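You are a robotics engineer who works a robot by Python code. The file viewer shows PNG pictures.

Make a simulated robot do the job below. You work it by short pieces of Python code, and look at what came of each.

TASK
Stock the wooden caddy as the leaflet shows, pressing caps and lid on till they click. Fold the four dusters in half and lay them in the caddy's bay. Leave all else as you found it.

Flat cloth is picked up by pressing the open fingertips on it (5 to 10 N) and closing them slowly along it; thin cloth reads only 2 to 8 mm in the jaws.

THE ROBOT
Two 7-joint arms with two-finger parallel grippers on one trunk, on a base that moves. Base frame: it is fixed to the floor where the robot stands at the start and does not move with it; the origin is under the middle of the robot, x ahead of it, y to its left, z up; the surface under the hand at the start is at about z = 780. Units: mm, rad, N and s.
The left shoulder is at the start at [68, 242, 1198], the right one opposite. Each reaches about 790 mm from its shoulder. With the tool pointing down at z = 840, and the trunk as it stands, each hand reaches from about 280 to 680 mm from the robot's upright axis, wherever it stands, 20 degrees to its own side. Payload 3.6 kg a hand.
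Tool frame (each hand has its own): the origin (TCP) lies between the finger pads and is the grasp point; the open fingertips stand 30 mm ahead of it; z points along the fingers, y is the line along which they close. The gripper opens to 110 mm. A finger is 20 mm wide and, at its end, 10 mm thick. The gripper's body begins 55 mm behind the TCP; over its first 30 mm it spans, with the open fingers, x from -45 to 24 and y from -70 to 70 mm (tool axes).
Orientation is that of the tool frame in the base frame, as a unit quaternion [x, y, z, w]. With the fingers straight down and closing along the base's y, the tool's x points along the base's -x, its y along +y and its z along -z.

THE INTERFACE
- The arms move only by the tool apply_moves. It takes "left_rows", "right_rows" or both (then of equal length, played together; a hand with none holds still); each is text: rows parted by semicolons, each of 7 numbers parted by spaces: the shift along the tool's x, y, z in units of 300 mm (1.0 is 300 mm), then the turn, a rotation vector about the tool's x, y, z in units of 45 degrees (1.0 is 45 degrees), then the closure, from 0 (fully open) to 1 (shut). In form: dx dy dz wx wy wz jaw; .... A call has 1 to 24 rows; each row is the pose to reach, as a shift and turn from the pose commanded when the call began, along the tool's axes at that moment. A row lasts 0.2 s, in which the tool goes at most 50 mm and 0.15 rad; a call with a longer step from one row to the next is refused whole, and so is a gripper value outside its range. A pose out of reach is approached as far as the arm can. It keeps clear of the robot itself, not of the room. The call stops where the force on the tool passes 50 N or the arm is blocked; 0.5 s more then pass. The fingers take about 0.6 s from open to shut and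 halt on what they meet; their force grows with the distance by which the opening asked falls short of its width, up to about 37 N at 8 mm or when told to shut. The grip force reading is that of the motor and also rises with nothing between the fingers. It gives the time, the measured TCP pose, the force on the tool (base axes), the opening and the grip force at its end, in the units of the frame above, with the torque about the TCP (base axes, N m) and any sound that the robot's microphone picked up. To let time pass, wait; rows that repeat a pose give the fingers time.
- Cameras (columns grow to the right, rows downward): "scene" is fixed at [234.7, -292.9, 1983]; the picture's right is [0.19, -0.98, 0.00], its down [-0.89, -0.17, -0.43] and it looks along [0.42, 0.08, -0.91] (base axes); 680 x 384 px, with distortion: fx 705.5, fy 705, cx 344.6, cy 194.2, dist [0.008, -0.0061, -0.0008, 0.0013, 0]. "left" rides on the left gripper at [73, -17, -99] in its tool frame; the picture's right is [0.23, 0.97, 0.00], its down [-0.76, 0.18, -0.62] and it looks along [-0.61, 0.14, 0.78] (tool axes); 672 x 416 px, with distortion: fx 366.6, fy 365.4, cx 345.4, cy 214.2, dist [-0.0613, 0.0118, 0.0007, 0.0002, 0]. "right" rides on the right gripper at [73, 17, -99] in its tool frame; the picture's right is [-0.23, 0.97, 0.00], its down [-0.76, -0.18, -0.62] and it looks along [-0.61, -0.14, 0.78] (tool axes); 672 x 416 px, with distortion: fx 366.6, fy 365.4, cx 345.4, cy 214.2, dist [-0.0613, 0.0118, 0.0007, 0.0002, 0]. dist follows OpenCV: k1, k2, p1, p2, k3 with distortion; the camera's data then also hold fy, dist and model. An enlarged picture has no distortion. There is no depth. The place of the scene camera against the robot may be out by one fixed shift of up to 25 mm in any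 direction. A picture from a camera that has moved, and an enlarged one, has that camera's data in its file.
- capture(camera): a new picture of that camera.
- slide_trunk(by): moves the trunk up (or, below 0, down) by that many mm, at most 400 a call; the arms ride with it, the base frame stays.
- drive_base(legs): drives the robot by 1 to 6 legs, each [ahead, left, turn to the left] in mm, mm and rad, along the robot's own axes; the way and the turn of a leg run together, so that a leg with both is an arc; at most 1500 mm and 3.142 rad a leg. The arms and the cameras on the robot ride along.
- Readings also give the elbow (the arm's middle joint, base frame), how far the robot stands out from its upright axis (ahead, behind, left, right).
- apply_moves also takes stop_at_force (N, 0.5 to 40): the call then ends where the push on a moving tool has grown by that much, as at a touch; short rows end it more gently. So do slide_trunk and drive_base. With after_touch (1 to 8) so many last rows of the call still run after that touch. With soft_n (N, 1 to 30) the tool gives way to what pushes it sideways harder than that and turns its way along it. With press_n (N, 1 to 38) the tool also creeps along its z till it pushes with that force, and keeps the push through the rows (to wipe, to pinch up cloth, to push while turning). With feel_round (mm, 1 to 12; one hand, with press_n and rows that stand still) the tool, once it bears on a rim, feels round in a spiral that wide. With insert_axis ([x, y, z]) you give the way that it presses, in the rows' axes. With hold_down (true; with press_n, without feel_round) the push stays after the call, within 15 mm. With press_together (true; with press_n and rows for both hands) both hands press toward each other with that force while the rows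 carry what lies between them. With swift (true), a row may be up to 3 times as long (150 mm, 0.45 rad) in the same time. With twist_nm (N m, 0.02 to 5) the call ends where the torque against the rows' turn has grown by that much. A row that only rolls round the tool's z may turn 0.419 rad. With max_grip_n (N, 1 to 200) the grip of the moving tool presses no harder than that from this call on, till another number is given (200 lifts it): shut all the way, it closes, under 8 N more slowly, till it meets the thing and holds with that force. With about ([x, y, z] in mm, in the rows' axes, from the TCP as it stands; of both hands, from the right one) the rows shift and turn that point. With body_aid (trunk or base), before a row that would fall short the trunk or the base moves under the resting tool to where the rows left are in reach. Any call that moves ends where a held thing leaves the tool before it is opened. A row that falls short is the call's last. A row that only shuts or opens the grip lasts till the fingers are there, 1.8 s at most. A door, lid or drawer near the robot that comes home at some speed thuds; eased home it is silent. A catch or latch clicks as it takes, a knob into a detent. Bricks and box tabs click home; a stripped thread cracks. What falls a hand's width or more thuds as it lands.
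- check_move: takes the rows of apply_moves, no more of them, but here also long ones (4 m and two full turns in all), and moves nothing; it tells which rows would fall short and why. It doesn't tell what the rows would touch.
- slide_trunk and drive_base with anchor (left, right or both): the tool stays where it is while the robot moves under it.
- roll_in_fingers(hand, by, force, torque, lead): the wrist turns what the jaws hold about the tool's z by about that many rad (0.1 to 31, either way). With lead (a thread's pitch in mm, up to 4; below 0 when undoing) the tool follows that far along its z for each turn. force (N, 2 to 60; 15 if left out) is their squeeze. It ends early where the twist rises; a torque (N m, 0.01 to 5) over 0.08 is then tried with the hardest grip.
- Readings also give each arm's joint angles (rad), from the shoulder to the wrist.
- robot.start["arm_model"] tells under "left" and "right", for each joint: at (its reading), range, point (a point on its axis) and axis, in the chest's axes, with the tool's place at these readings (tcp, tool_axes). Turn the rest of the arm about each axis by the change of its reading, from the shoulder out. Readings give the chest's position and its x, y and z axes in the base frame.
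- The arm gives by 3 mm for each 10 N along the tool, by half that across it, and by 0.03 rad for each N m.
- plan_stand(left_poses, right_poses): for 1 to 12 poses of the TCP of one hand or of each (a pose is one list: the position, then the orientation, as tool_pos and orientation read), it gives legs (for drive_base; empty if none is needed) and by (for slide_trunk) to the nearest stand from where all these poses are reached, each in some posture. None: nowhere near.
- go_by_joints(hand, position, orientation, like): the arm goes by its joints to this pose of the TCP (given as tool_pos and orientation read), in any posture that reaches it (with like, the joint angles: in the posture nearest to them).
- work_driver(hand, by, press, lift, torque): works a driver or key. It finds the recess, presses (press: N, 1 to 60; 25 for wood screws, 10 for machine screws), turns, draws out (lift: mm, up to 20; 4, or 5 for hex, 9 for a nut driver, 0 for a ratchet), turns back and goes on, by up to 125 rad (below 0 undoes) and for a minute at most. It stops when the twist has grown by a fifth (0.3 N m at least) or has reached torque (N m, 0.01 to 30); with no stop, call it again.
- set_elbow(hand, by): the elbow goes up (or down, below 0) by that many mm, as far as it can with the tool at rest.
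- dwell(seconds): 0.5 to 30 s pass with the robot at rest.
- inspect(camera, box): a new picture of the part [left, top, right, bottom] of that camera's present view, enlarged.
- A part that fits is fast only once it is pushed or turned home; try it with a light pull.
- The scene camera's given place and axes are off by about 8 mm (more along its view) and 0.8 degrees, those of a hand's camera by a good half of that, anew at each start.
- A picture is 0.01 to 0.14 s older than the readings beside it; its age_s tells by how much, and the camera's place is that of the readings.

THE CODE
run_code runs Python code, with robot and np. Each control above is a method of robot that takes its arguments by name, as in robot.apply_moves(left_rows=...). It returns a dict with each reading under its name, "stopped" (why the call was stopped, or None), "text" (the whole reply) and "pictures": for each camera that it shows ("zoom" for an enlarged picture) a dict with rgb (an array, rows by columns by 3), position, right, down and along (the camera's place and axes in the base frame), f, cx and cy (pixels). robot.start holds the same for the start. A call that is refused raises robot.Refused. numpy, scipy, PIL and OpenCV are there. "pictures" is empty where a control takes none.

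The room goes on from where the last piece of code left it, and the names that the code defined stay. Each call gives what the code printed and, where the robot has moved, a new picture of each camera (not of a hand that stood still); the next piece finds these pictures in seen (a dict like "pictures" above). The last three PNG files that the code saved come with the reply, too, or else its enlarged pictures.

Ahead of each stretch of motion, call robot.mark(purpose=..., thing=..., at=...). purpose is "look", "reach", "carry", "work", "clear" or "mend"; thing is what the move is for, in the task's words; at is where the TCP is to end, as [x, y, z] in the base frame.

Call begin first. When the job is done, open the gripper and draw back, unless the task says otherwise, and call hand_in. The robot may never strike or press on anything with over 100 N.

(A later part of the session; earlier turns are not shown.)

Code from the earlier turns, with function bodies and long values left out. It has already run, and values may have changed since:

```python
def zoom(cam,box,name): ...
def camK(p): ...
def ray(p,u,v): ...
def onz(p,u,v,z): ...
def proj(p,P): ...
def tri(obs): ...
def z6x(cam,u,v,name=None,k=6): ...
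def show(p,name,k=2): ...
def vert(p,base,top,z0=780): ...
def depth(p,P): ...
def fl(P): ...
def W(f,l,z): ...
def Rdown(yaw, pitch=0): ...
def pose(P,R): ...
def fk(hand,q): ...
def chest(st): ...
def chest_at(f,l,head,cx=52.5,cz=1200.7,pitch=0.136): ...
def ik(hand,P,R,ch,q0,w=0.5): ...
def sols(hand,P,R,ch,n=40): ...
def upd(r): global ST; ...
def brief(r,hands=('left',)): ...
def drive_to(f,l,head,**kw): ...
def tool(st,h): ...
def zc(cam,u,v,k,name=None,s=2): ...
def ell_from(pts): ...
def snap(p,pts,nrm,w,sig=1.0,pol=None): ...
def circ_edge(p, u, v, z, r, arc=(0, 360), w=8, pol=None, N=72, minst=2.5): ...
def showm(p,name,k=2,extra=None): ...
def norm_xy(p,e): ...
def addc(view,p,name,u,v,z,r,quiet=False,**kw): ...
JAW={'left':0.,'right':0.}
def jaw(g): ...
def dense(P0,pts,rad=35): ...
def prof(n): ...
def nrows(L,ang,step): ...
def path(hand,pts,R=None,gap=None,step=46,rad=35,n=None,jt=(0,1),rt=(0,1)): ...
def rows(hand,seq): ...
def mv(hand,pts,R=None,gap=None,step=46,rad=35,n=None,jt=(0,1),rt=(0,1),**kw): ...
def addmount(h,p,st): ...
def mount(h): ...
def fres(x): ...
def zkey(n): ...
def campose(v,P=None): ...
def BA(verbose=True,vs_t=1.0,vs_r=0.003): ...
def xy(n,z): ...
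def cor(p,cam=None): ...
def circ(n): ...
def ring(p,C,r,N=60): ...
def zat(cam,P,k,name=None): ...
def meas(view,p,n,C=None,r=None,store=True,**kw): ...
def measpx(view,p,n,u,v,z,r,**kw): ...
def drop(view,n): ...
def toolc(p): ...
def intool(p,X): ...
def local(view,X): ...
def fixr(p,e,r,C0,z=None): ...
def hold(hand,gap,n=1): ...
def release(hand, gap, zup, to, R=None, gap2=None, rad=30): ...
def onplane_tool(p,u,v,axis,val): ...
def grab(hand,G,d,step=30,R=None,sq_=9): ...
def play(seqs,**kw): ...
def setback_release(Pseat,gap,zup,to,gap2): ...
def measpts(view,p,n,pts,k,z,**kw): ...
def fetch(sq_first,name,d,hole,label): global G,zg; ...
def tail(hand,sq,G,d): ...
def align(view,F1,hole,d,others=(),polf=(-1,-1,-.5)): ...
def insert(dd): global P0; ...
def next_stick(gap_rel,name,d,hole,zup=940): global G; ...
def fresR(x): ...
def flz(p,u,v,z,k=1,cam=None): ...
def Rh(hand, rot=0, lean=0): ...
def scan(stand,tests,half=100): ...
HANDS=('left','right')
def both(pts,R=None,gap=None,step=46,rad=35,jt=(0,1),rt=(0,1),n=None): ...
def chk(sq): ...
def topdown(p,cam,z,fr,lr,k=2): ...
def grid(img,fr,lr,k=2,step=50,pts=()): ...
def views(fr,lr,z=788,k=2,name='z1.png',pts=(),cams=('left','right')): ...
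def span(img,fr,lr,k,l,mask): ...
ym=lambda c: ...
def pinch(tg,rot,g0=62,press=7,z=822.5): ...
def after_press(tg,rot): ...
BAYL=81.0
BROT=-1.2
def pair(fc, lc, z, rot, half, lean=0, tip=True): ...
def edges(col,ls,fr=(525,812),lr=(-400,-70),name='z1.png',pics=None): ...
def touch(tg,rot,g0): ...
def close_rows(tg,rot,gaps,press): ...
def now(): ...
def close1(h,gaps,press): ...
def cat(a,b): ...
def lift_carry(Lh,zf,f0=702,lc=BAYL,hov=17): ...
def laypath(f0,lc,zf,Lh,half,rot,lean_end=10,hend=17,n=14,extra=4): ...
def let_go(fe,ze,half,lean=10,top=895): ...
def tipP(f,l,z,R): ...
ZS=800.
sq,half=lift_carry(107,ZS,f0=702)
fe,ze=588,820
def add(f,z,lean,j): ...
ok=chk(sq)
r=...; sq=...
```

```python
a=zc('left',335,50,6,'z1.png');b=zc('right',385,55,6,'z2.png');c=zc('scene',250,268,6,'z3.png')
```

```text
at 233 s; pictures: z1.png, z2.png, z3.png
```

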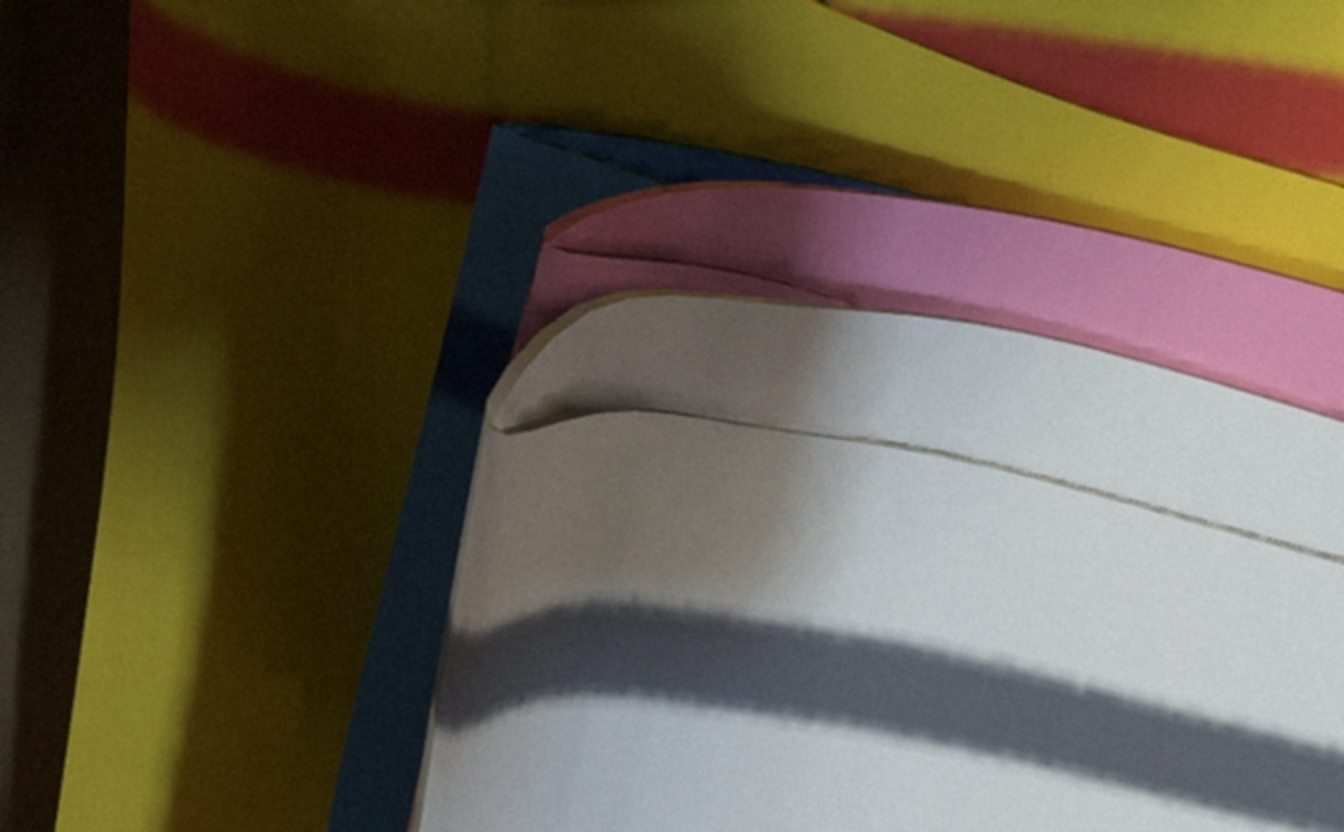

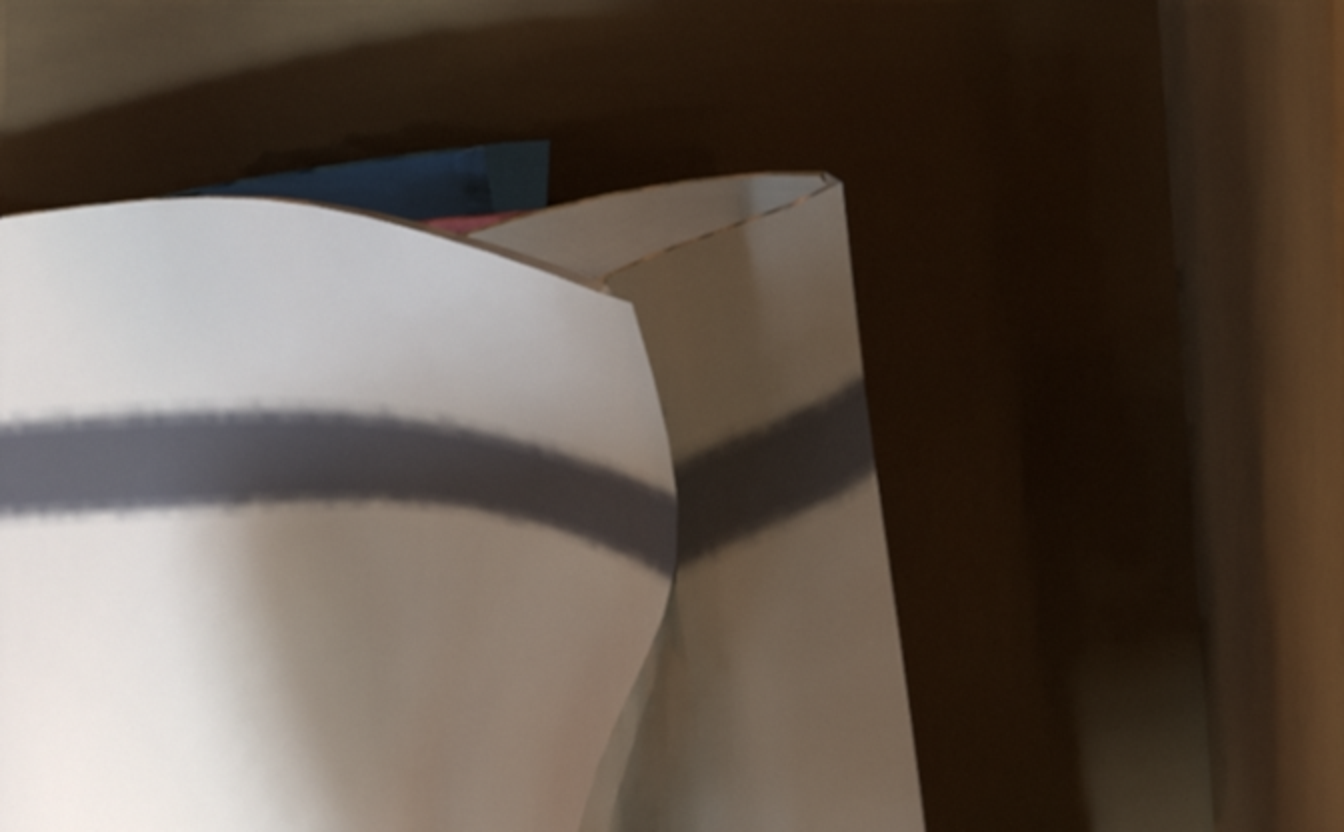

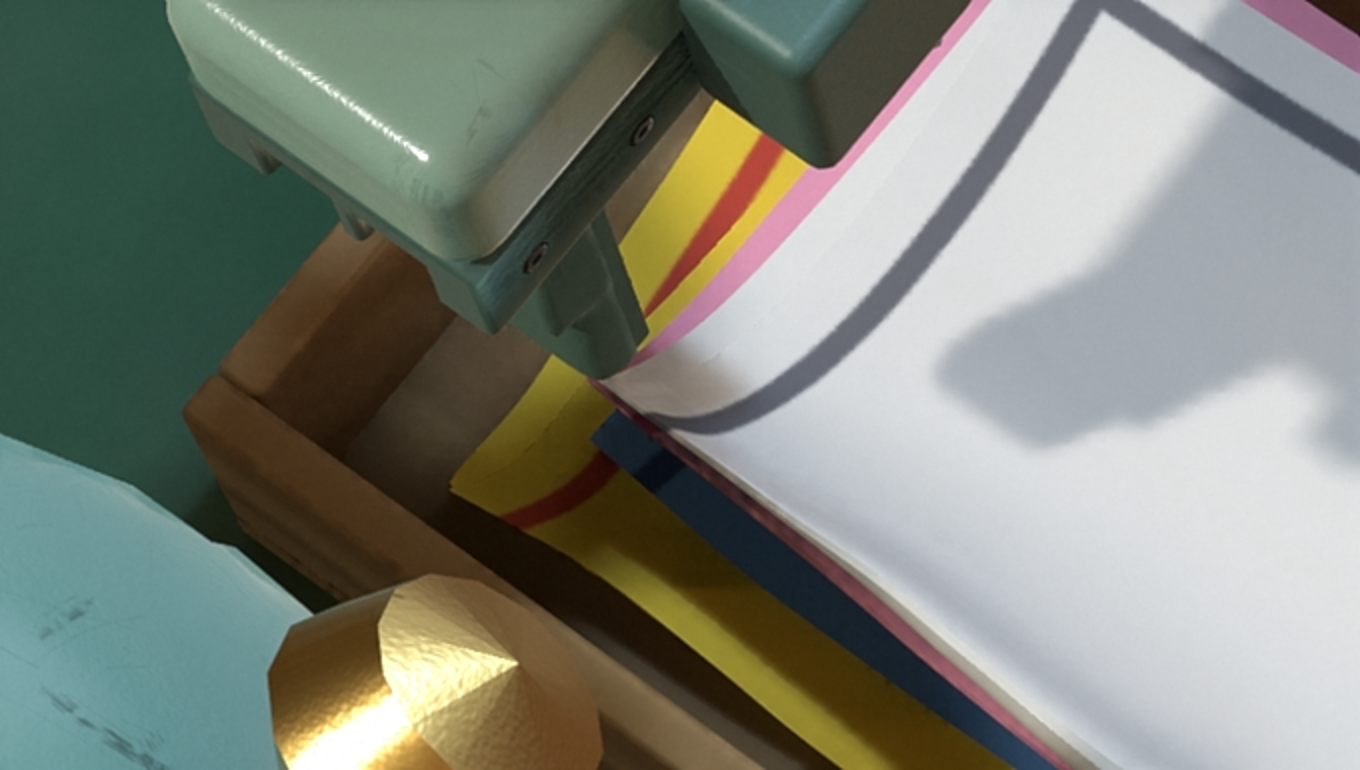

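```python
A,Cc=cor(a),cor(c)
for nm,(ua,va),(uc,vc) in (('white stripe at fold',(445,680),(650,418)),('white fold end',(500,430),(606,381)),('pink fold end',(548,240),(590,381)),('blue fold end',(495,126),(592,438))):
    X,e=tri([(A,ua/2,va/2),(Cc,uc/2,vc/2)]);print(nm,fl(X).round(1),round(X[2],1),e)
```

```text
white stripe at fold [587.8 190. ] 829.6 [1.0, 1.0]
white fold end [588.9 199.9] 826.2 [0.6, 0.6]
pink fold end [589.7 205.4] 815.2 [0.6, 0.6]
blue fold end [586.5 205.7] 797.0 [0.5, 0.5]
at 233 s; pictures: none, as the robot has not moved
```

```python
tg={'left':[W(625,230,975),W(640,290,1005)],'right':[W(605,-70,970),W(600,-190,1000)]}
sq=both(tg,None,110)
if chk(sq):
    robot.mark(purpose='clear',thing='caddy',at=[float(x) for x in sq['left'][-1][0]])
    r=play(sq)
zc('scene',325,290,3.0,'z1.png');zc('scene',365,215,3.6,'z2.png');zc('scene',420,115,2.2,'z3.png')
```

```text
6 rows: every row is in reach
t 234.4 stopped: None
  left pos [ 701.9    2.6 1003.2] fl [638.64 291.21] F [-0.1, 0.1, -0.1] T [-0.01, 0.02, 0.0] gap 109.8 grip 0.1 q [1.079, 1.094, -0.873, 2.327, 2.316, -2.33, 0.457]
  right pos [ 467.4 -420.1  998.4] fl [ 598.87 -190.54] F [0.3, -0.6, -0.1] T [0.08, 0.03, 0.0] gap 109.4 grip 0.1 q [1.477, 0.986, -1.353, 2.34, 2.192, -2.058, 0.403]
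   off target [-0.74  1.66 -1.8 ] rot [-0.41  0.01 -0.33]
   off target [-1.25 -0.02 -1.6 ] rot [ 0.28 -0.23  0.08]
at 234 s; pictures: scene, right, left, z1.png, z2.png, z3.png
```

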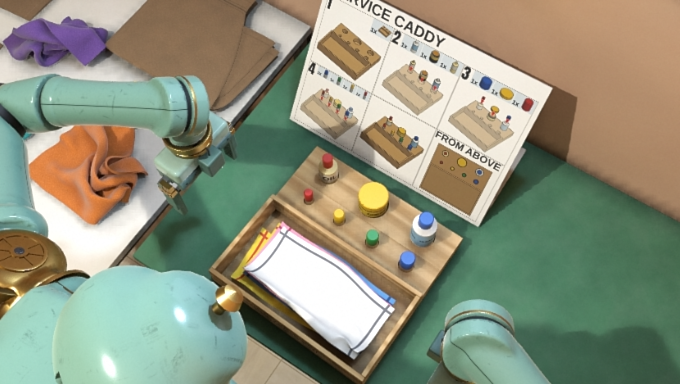

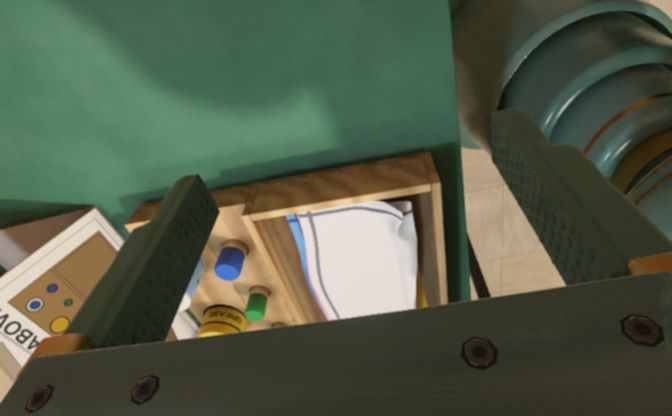

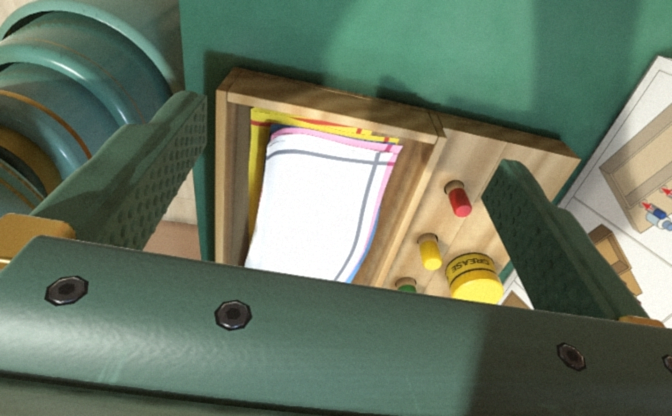

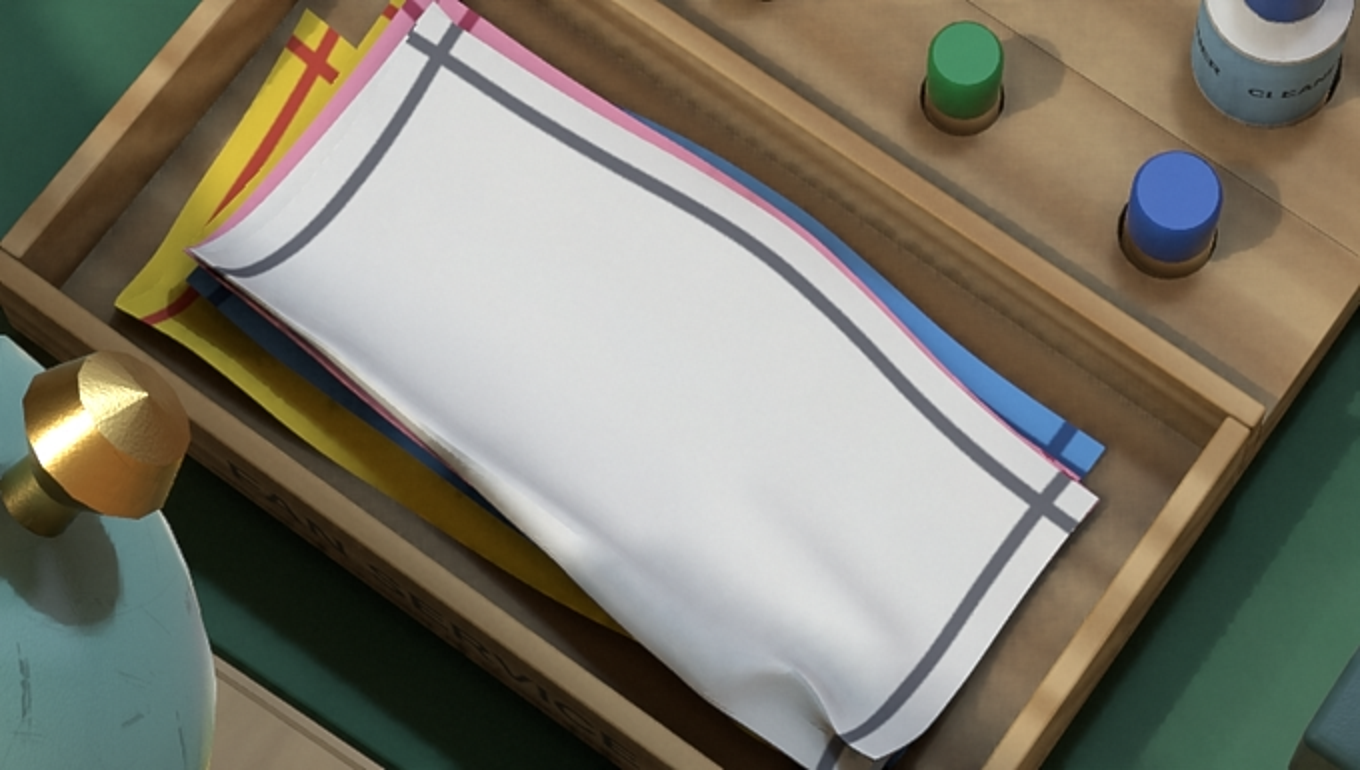

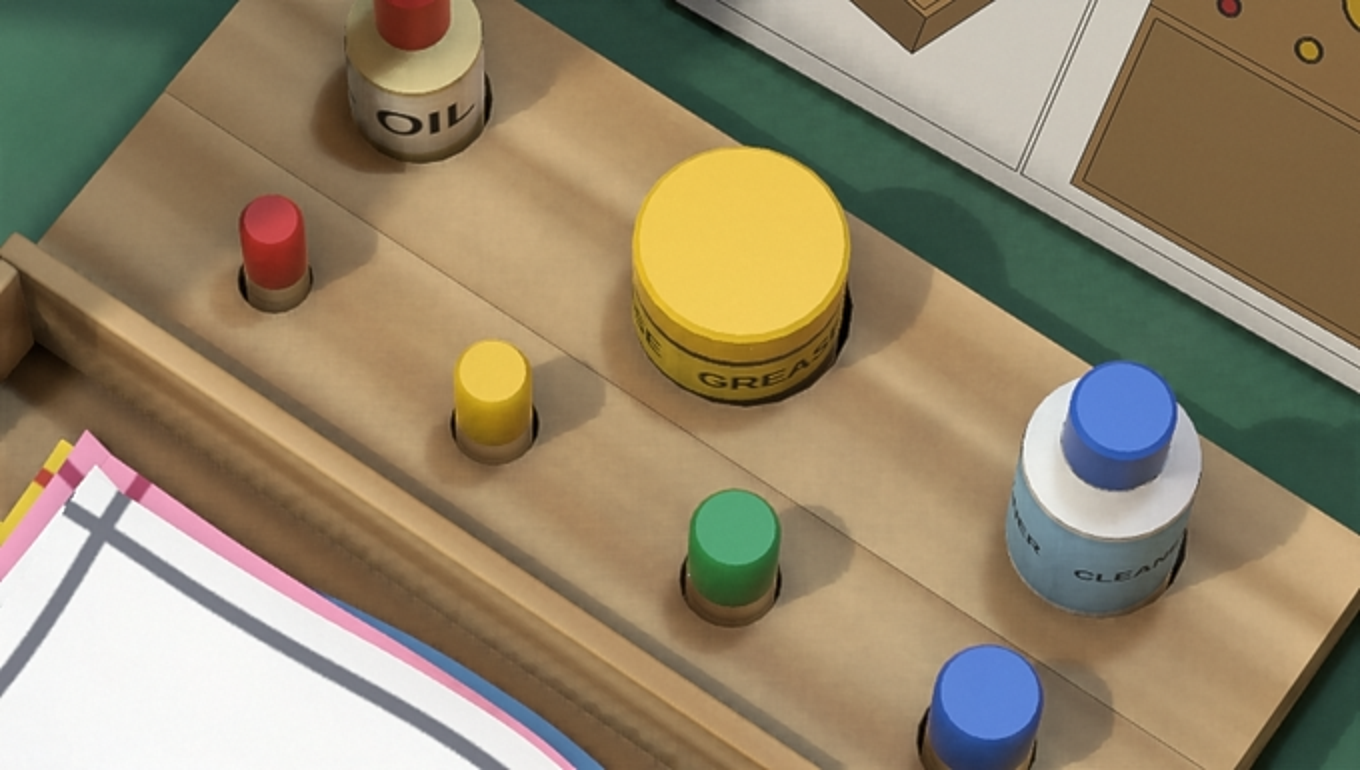

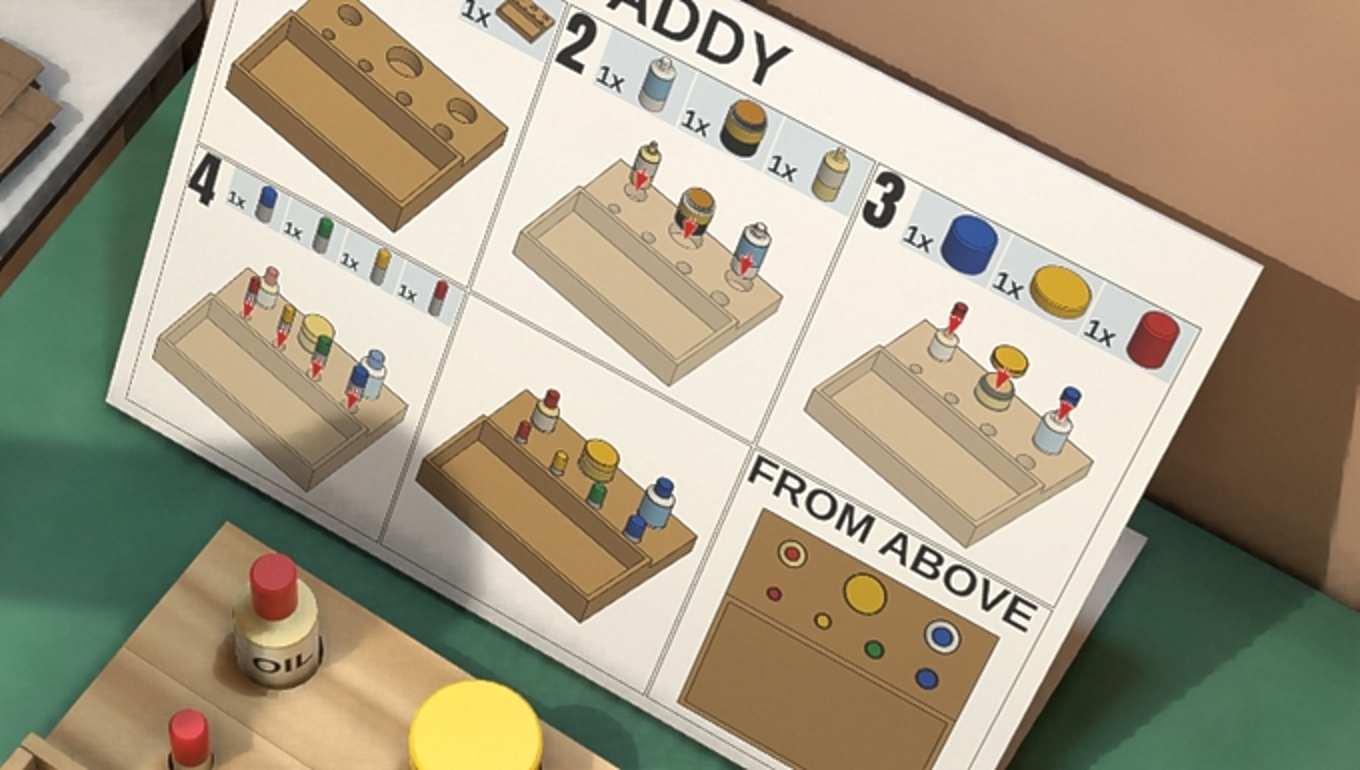

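```python
from PIL import Image
s0=robot.start['pictures']['scene']['rgb'];s1=robot.capture(camera='scene')['pictures']['scene']['rgb']
im=np.vstack([s0,s1]);Image.fromarray(im).resize((1020,1152),Image.LANCZOS).save('cmp.png')
zc('right',385,225,5,'z1.png');zc('left',300,150,4,'z2.png')
```

```text
at 234 s; pictures: cmp.png, z1.png, z2.png
```

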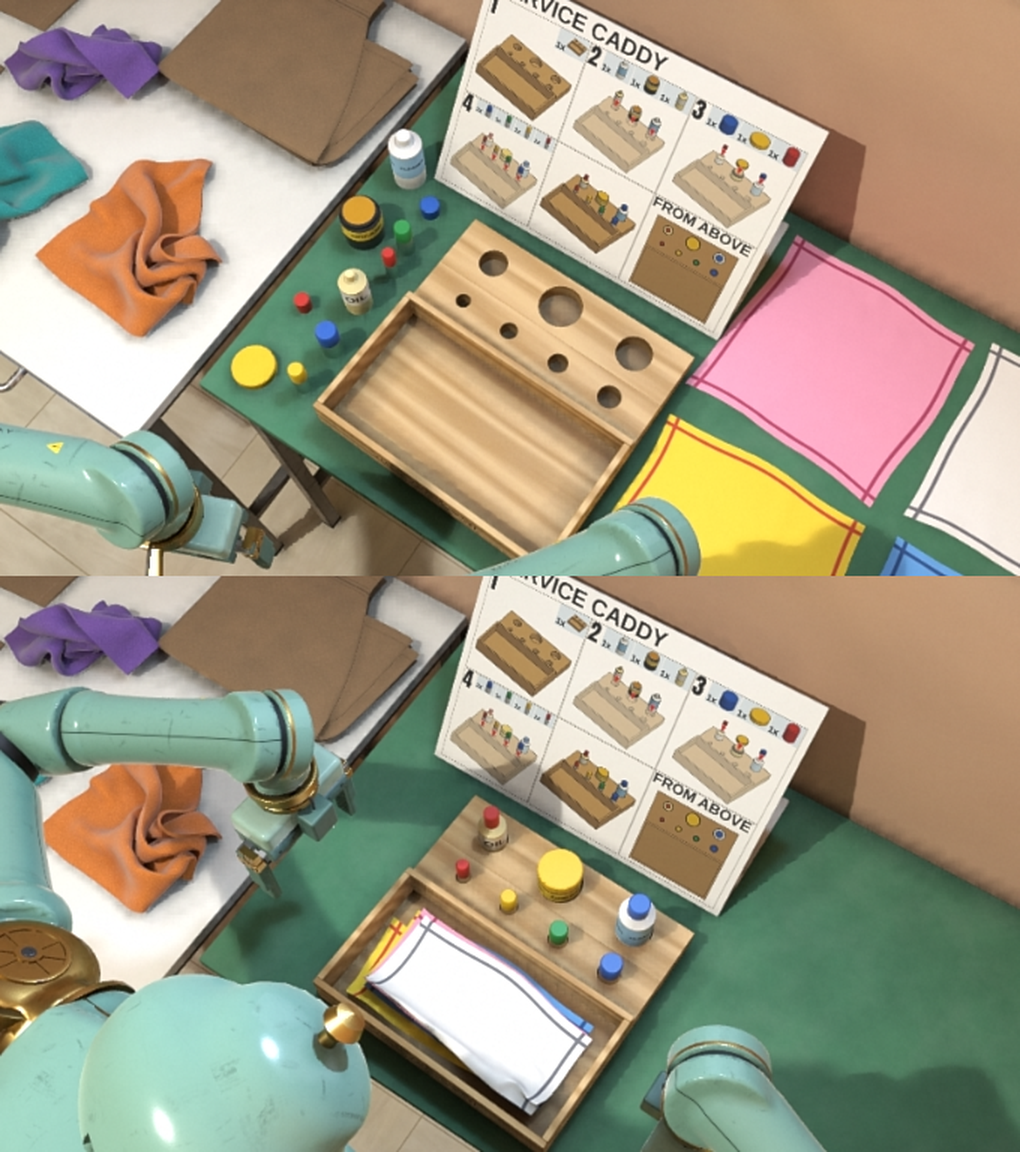

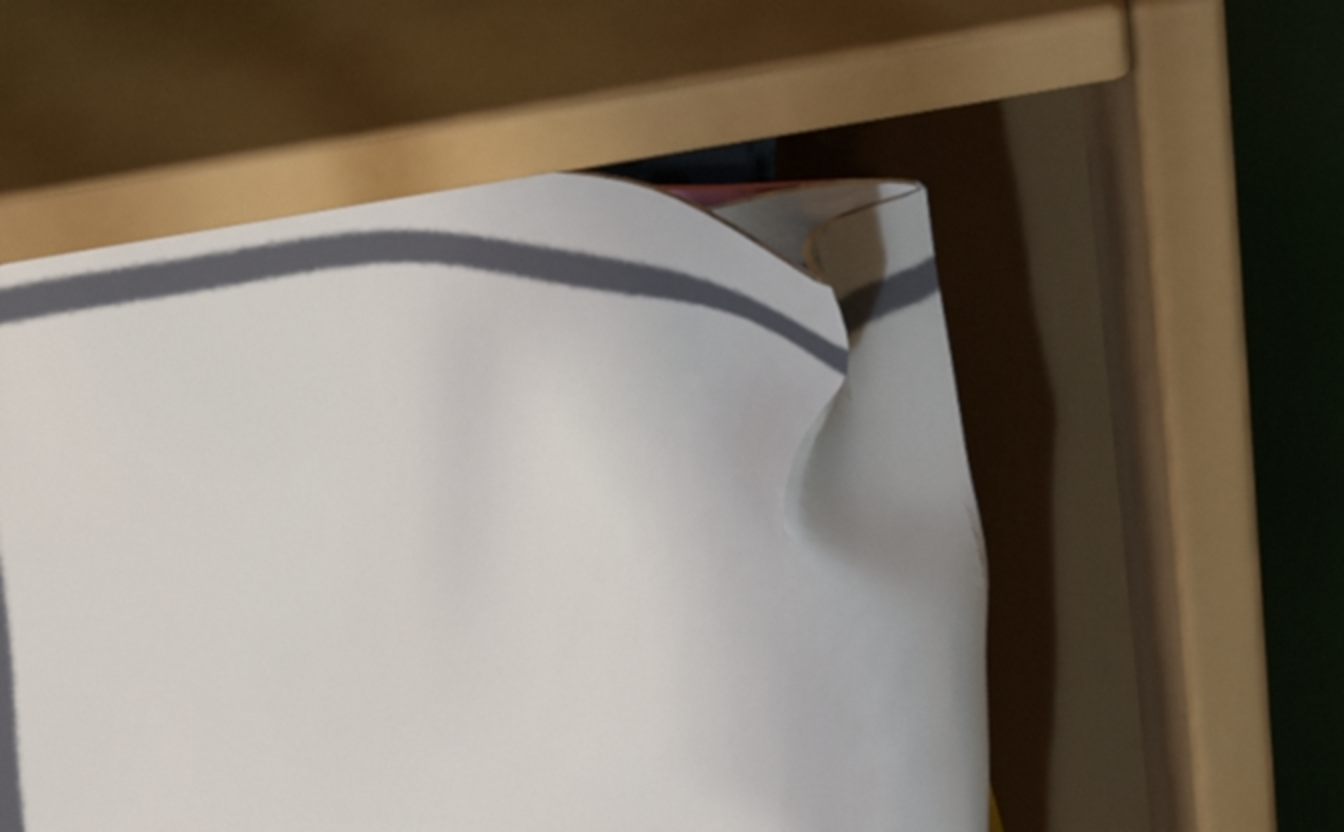

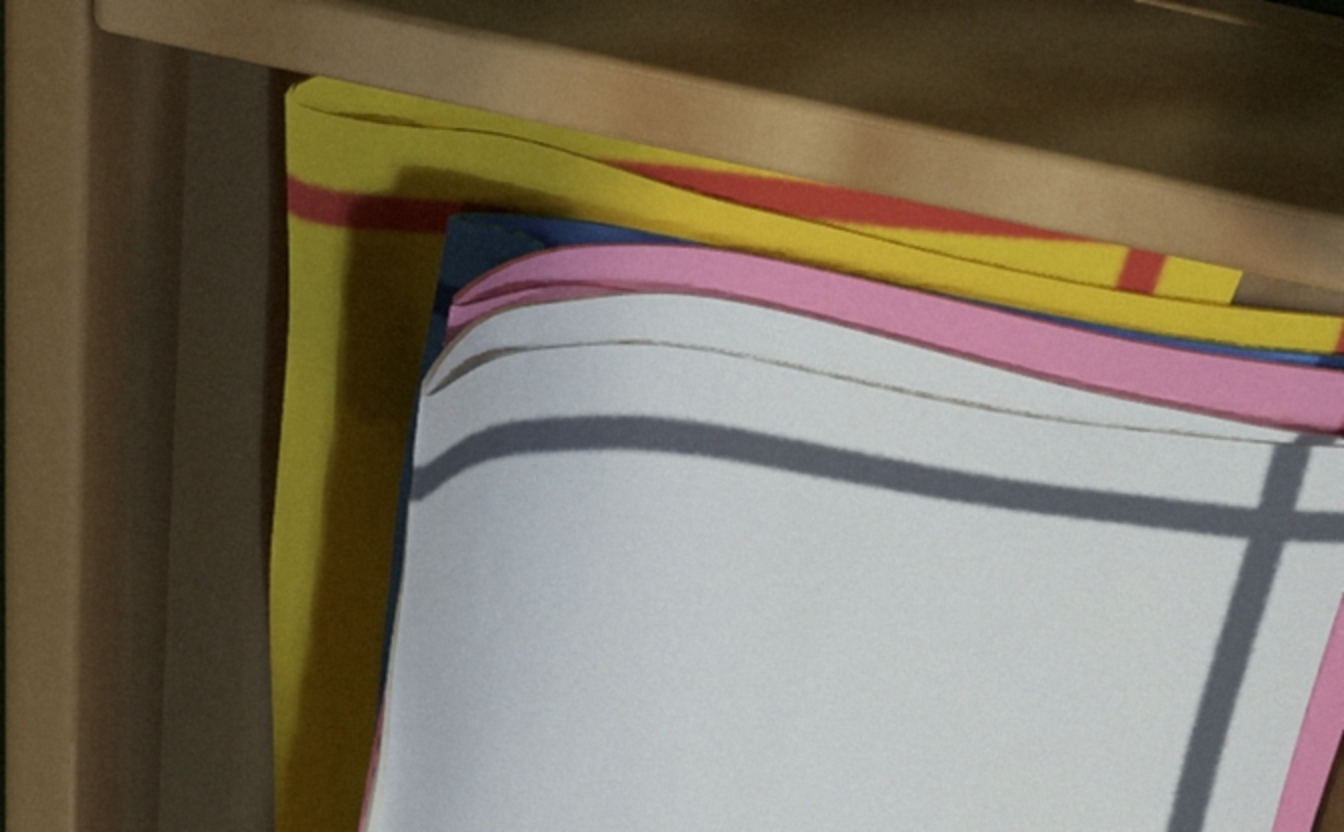

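Request:
hand_in()

```text
Handed in.
```

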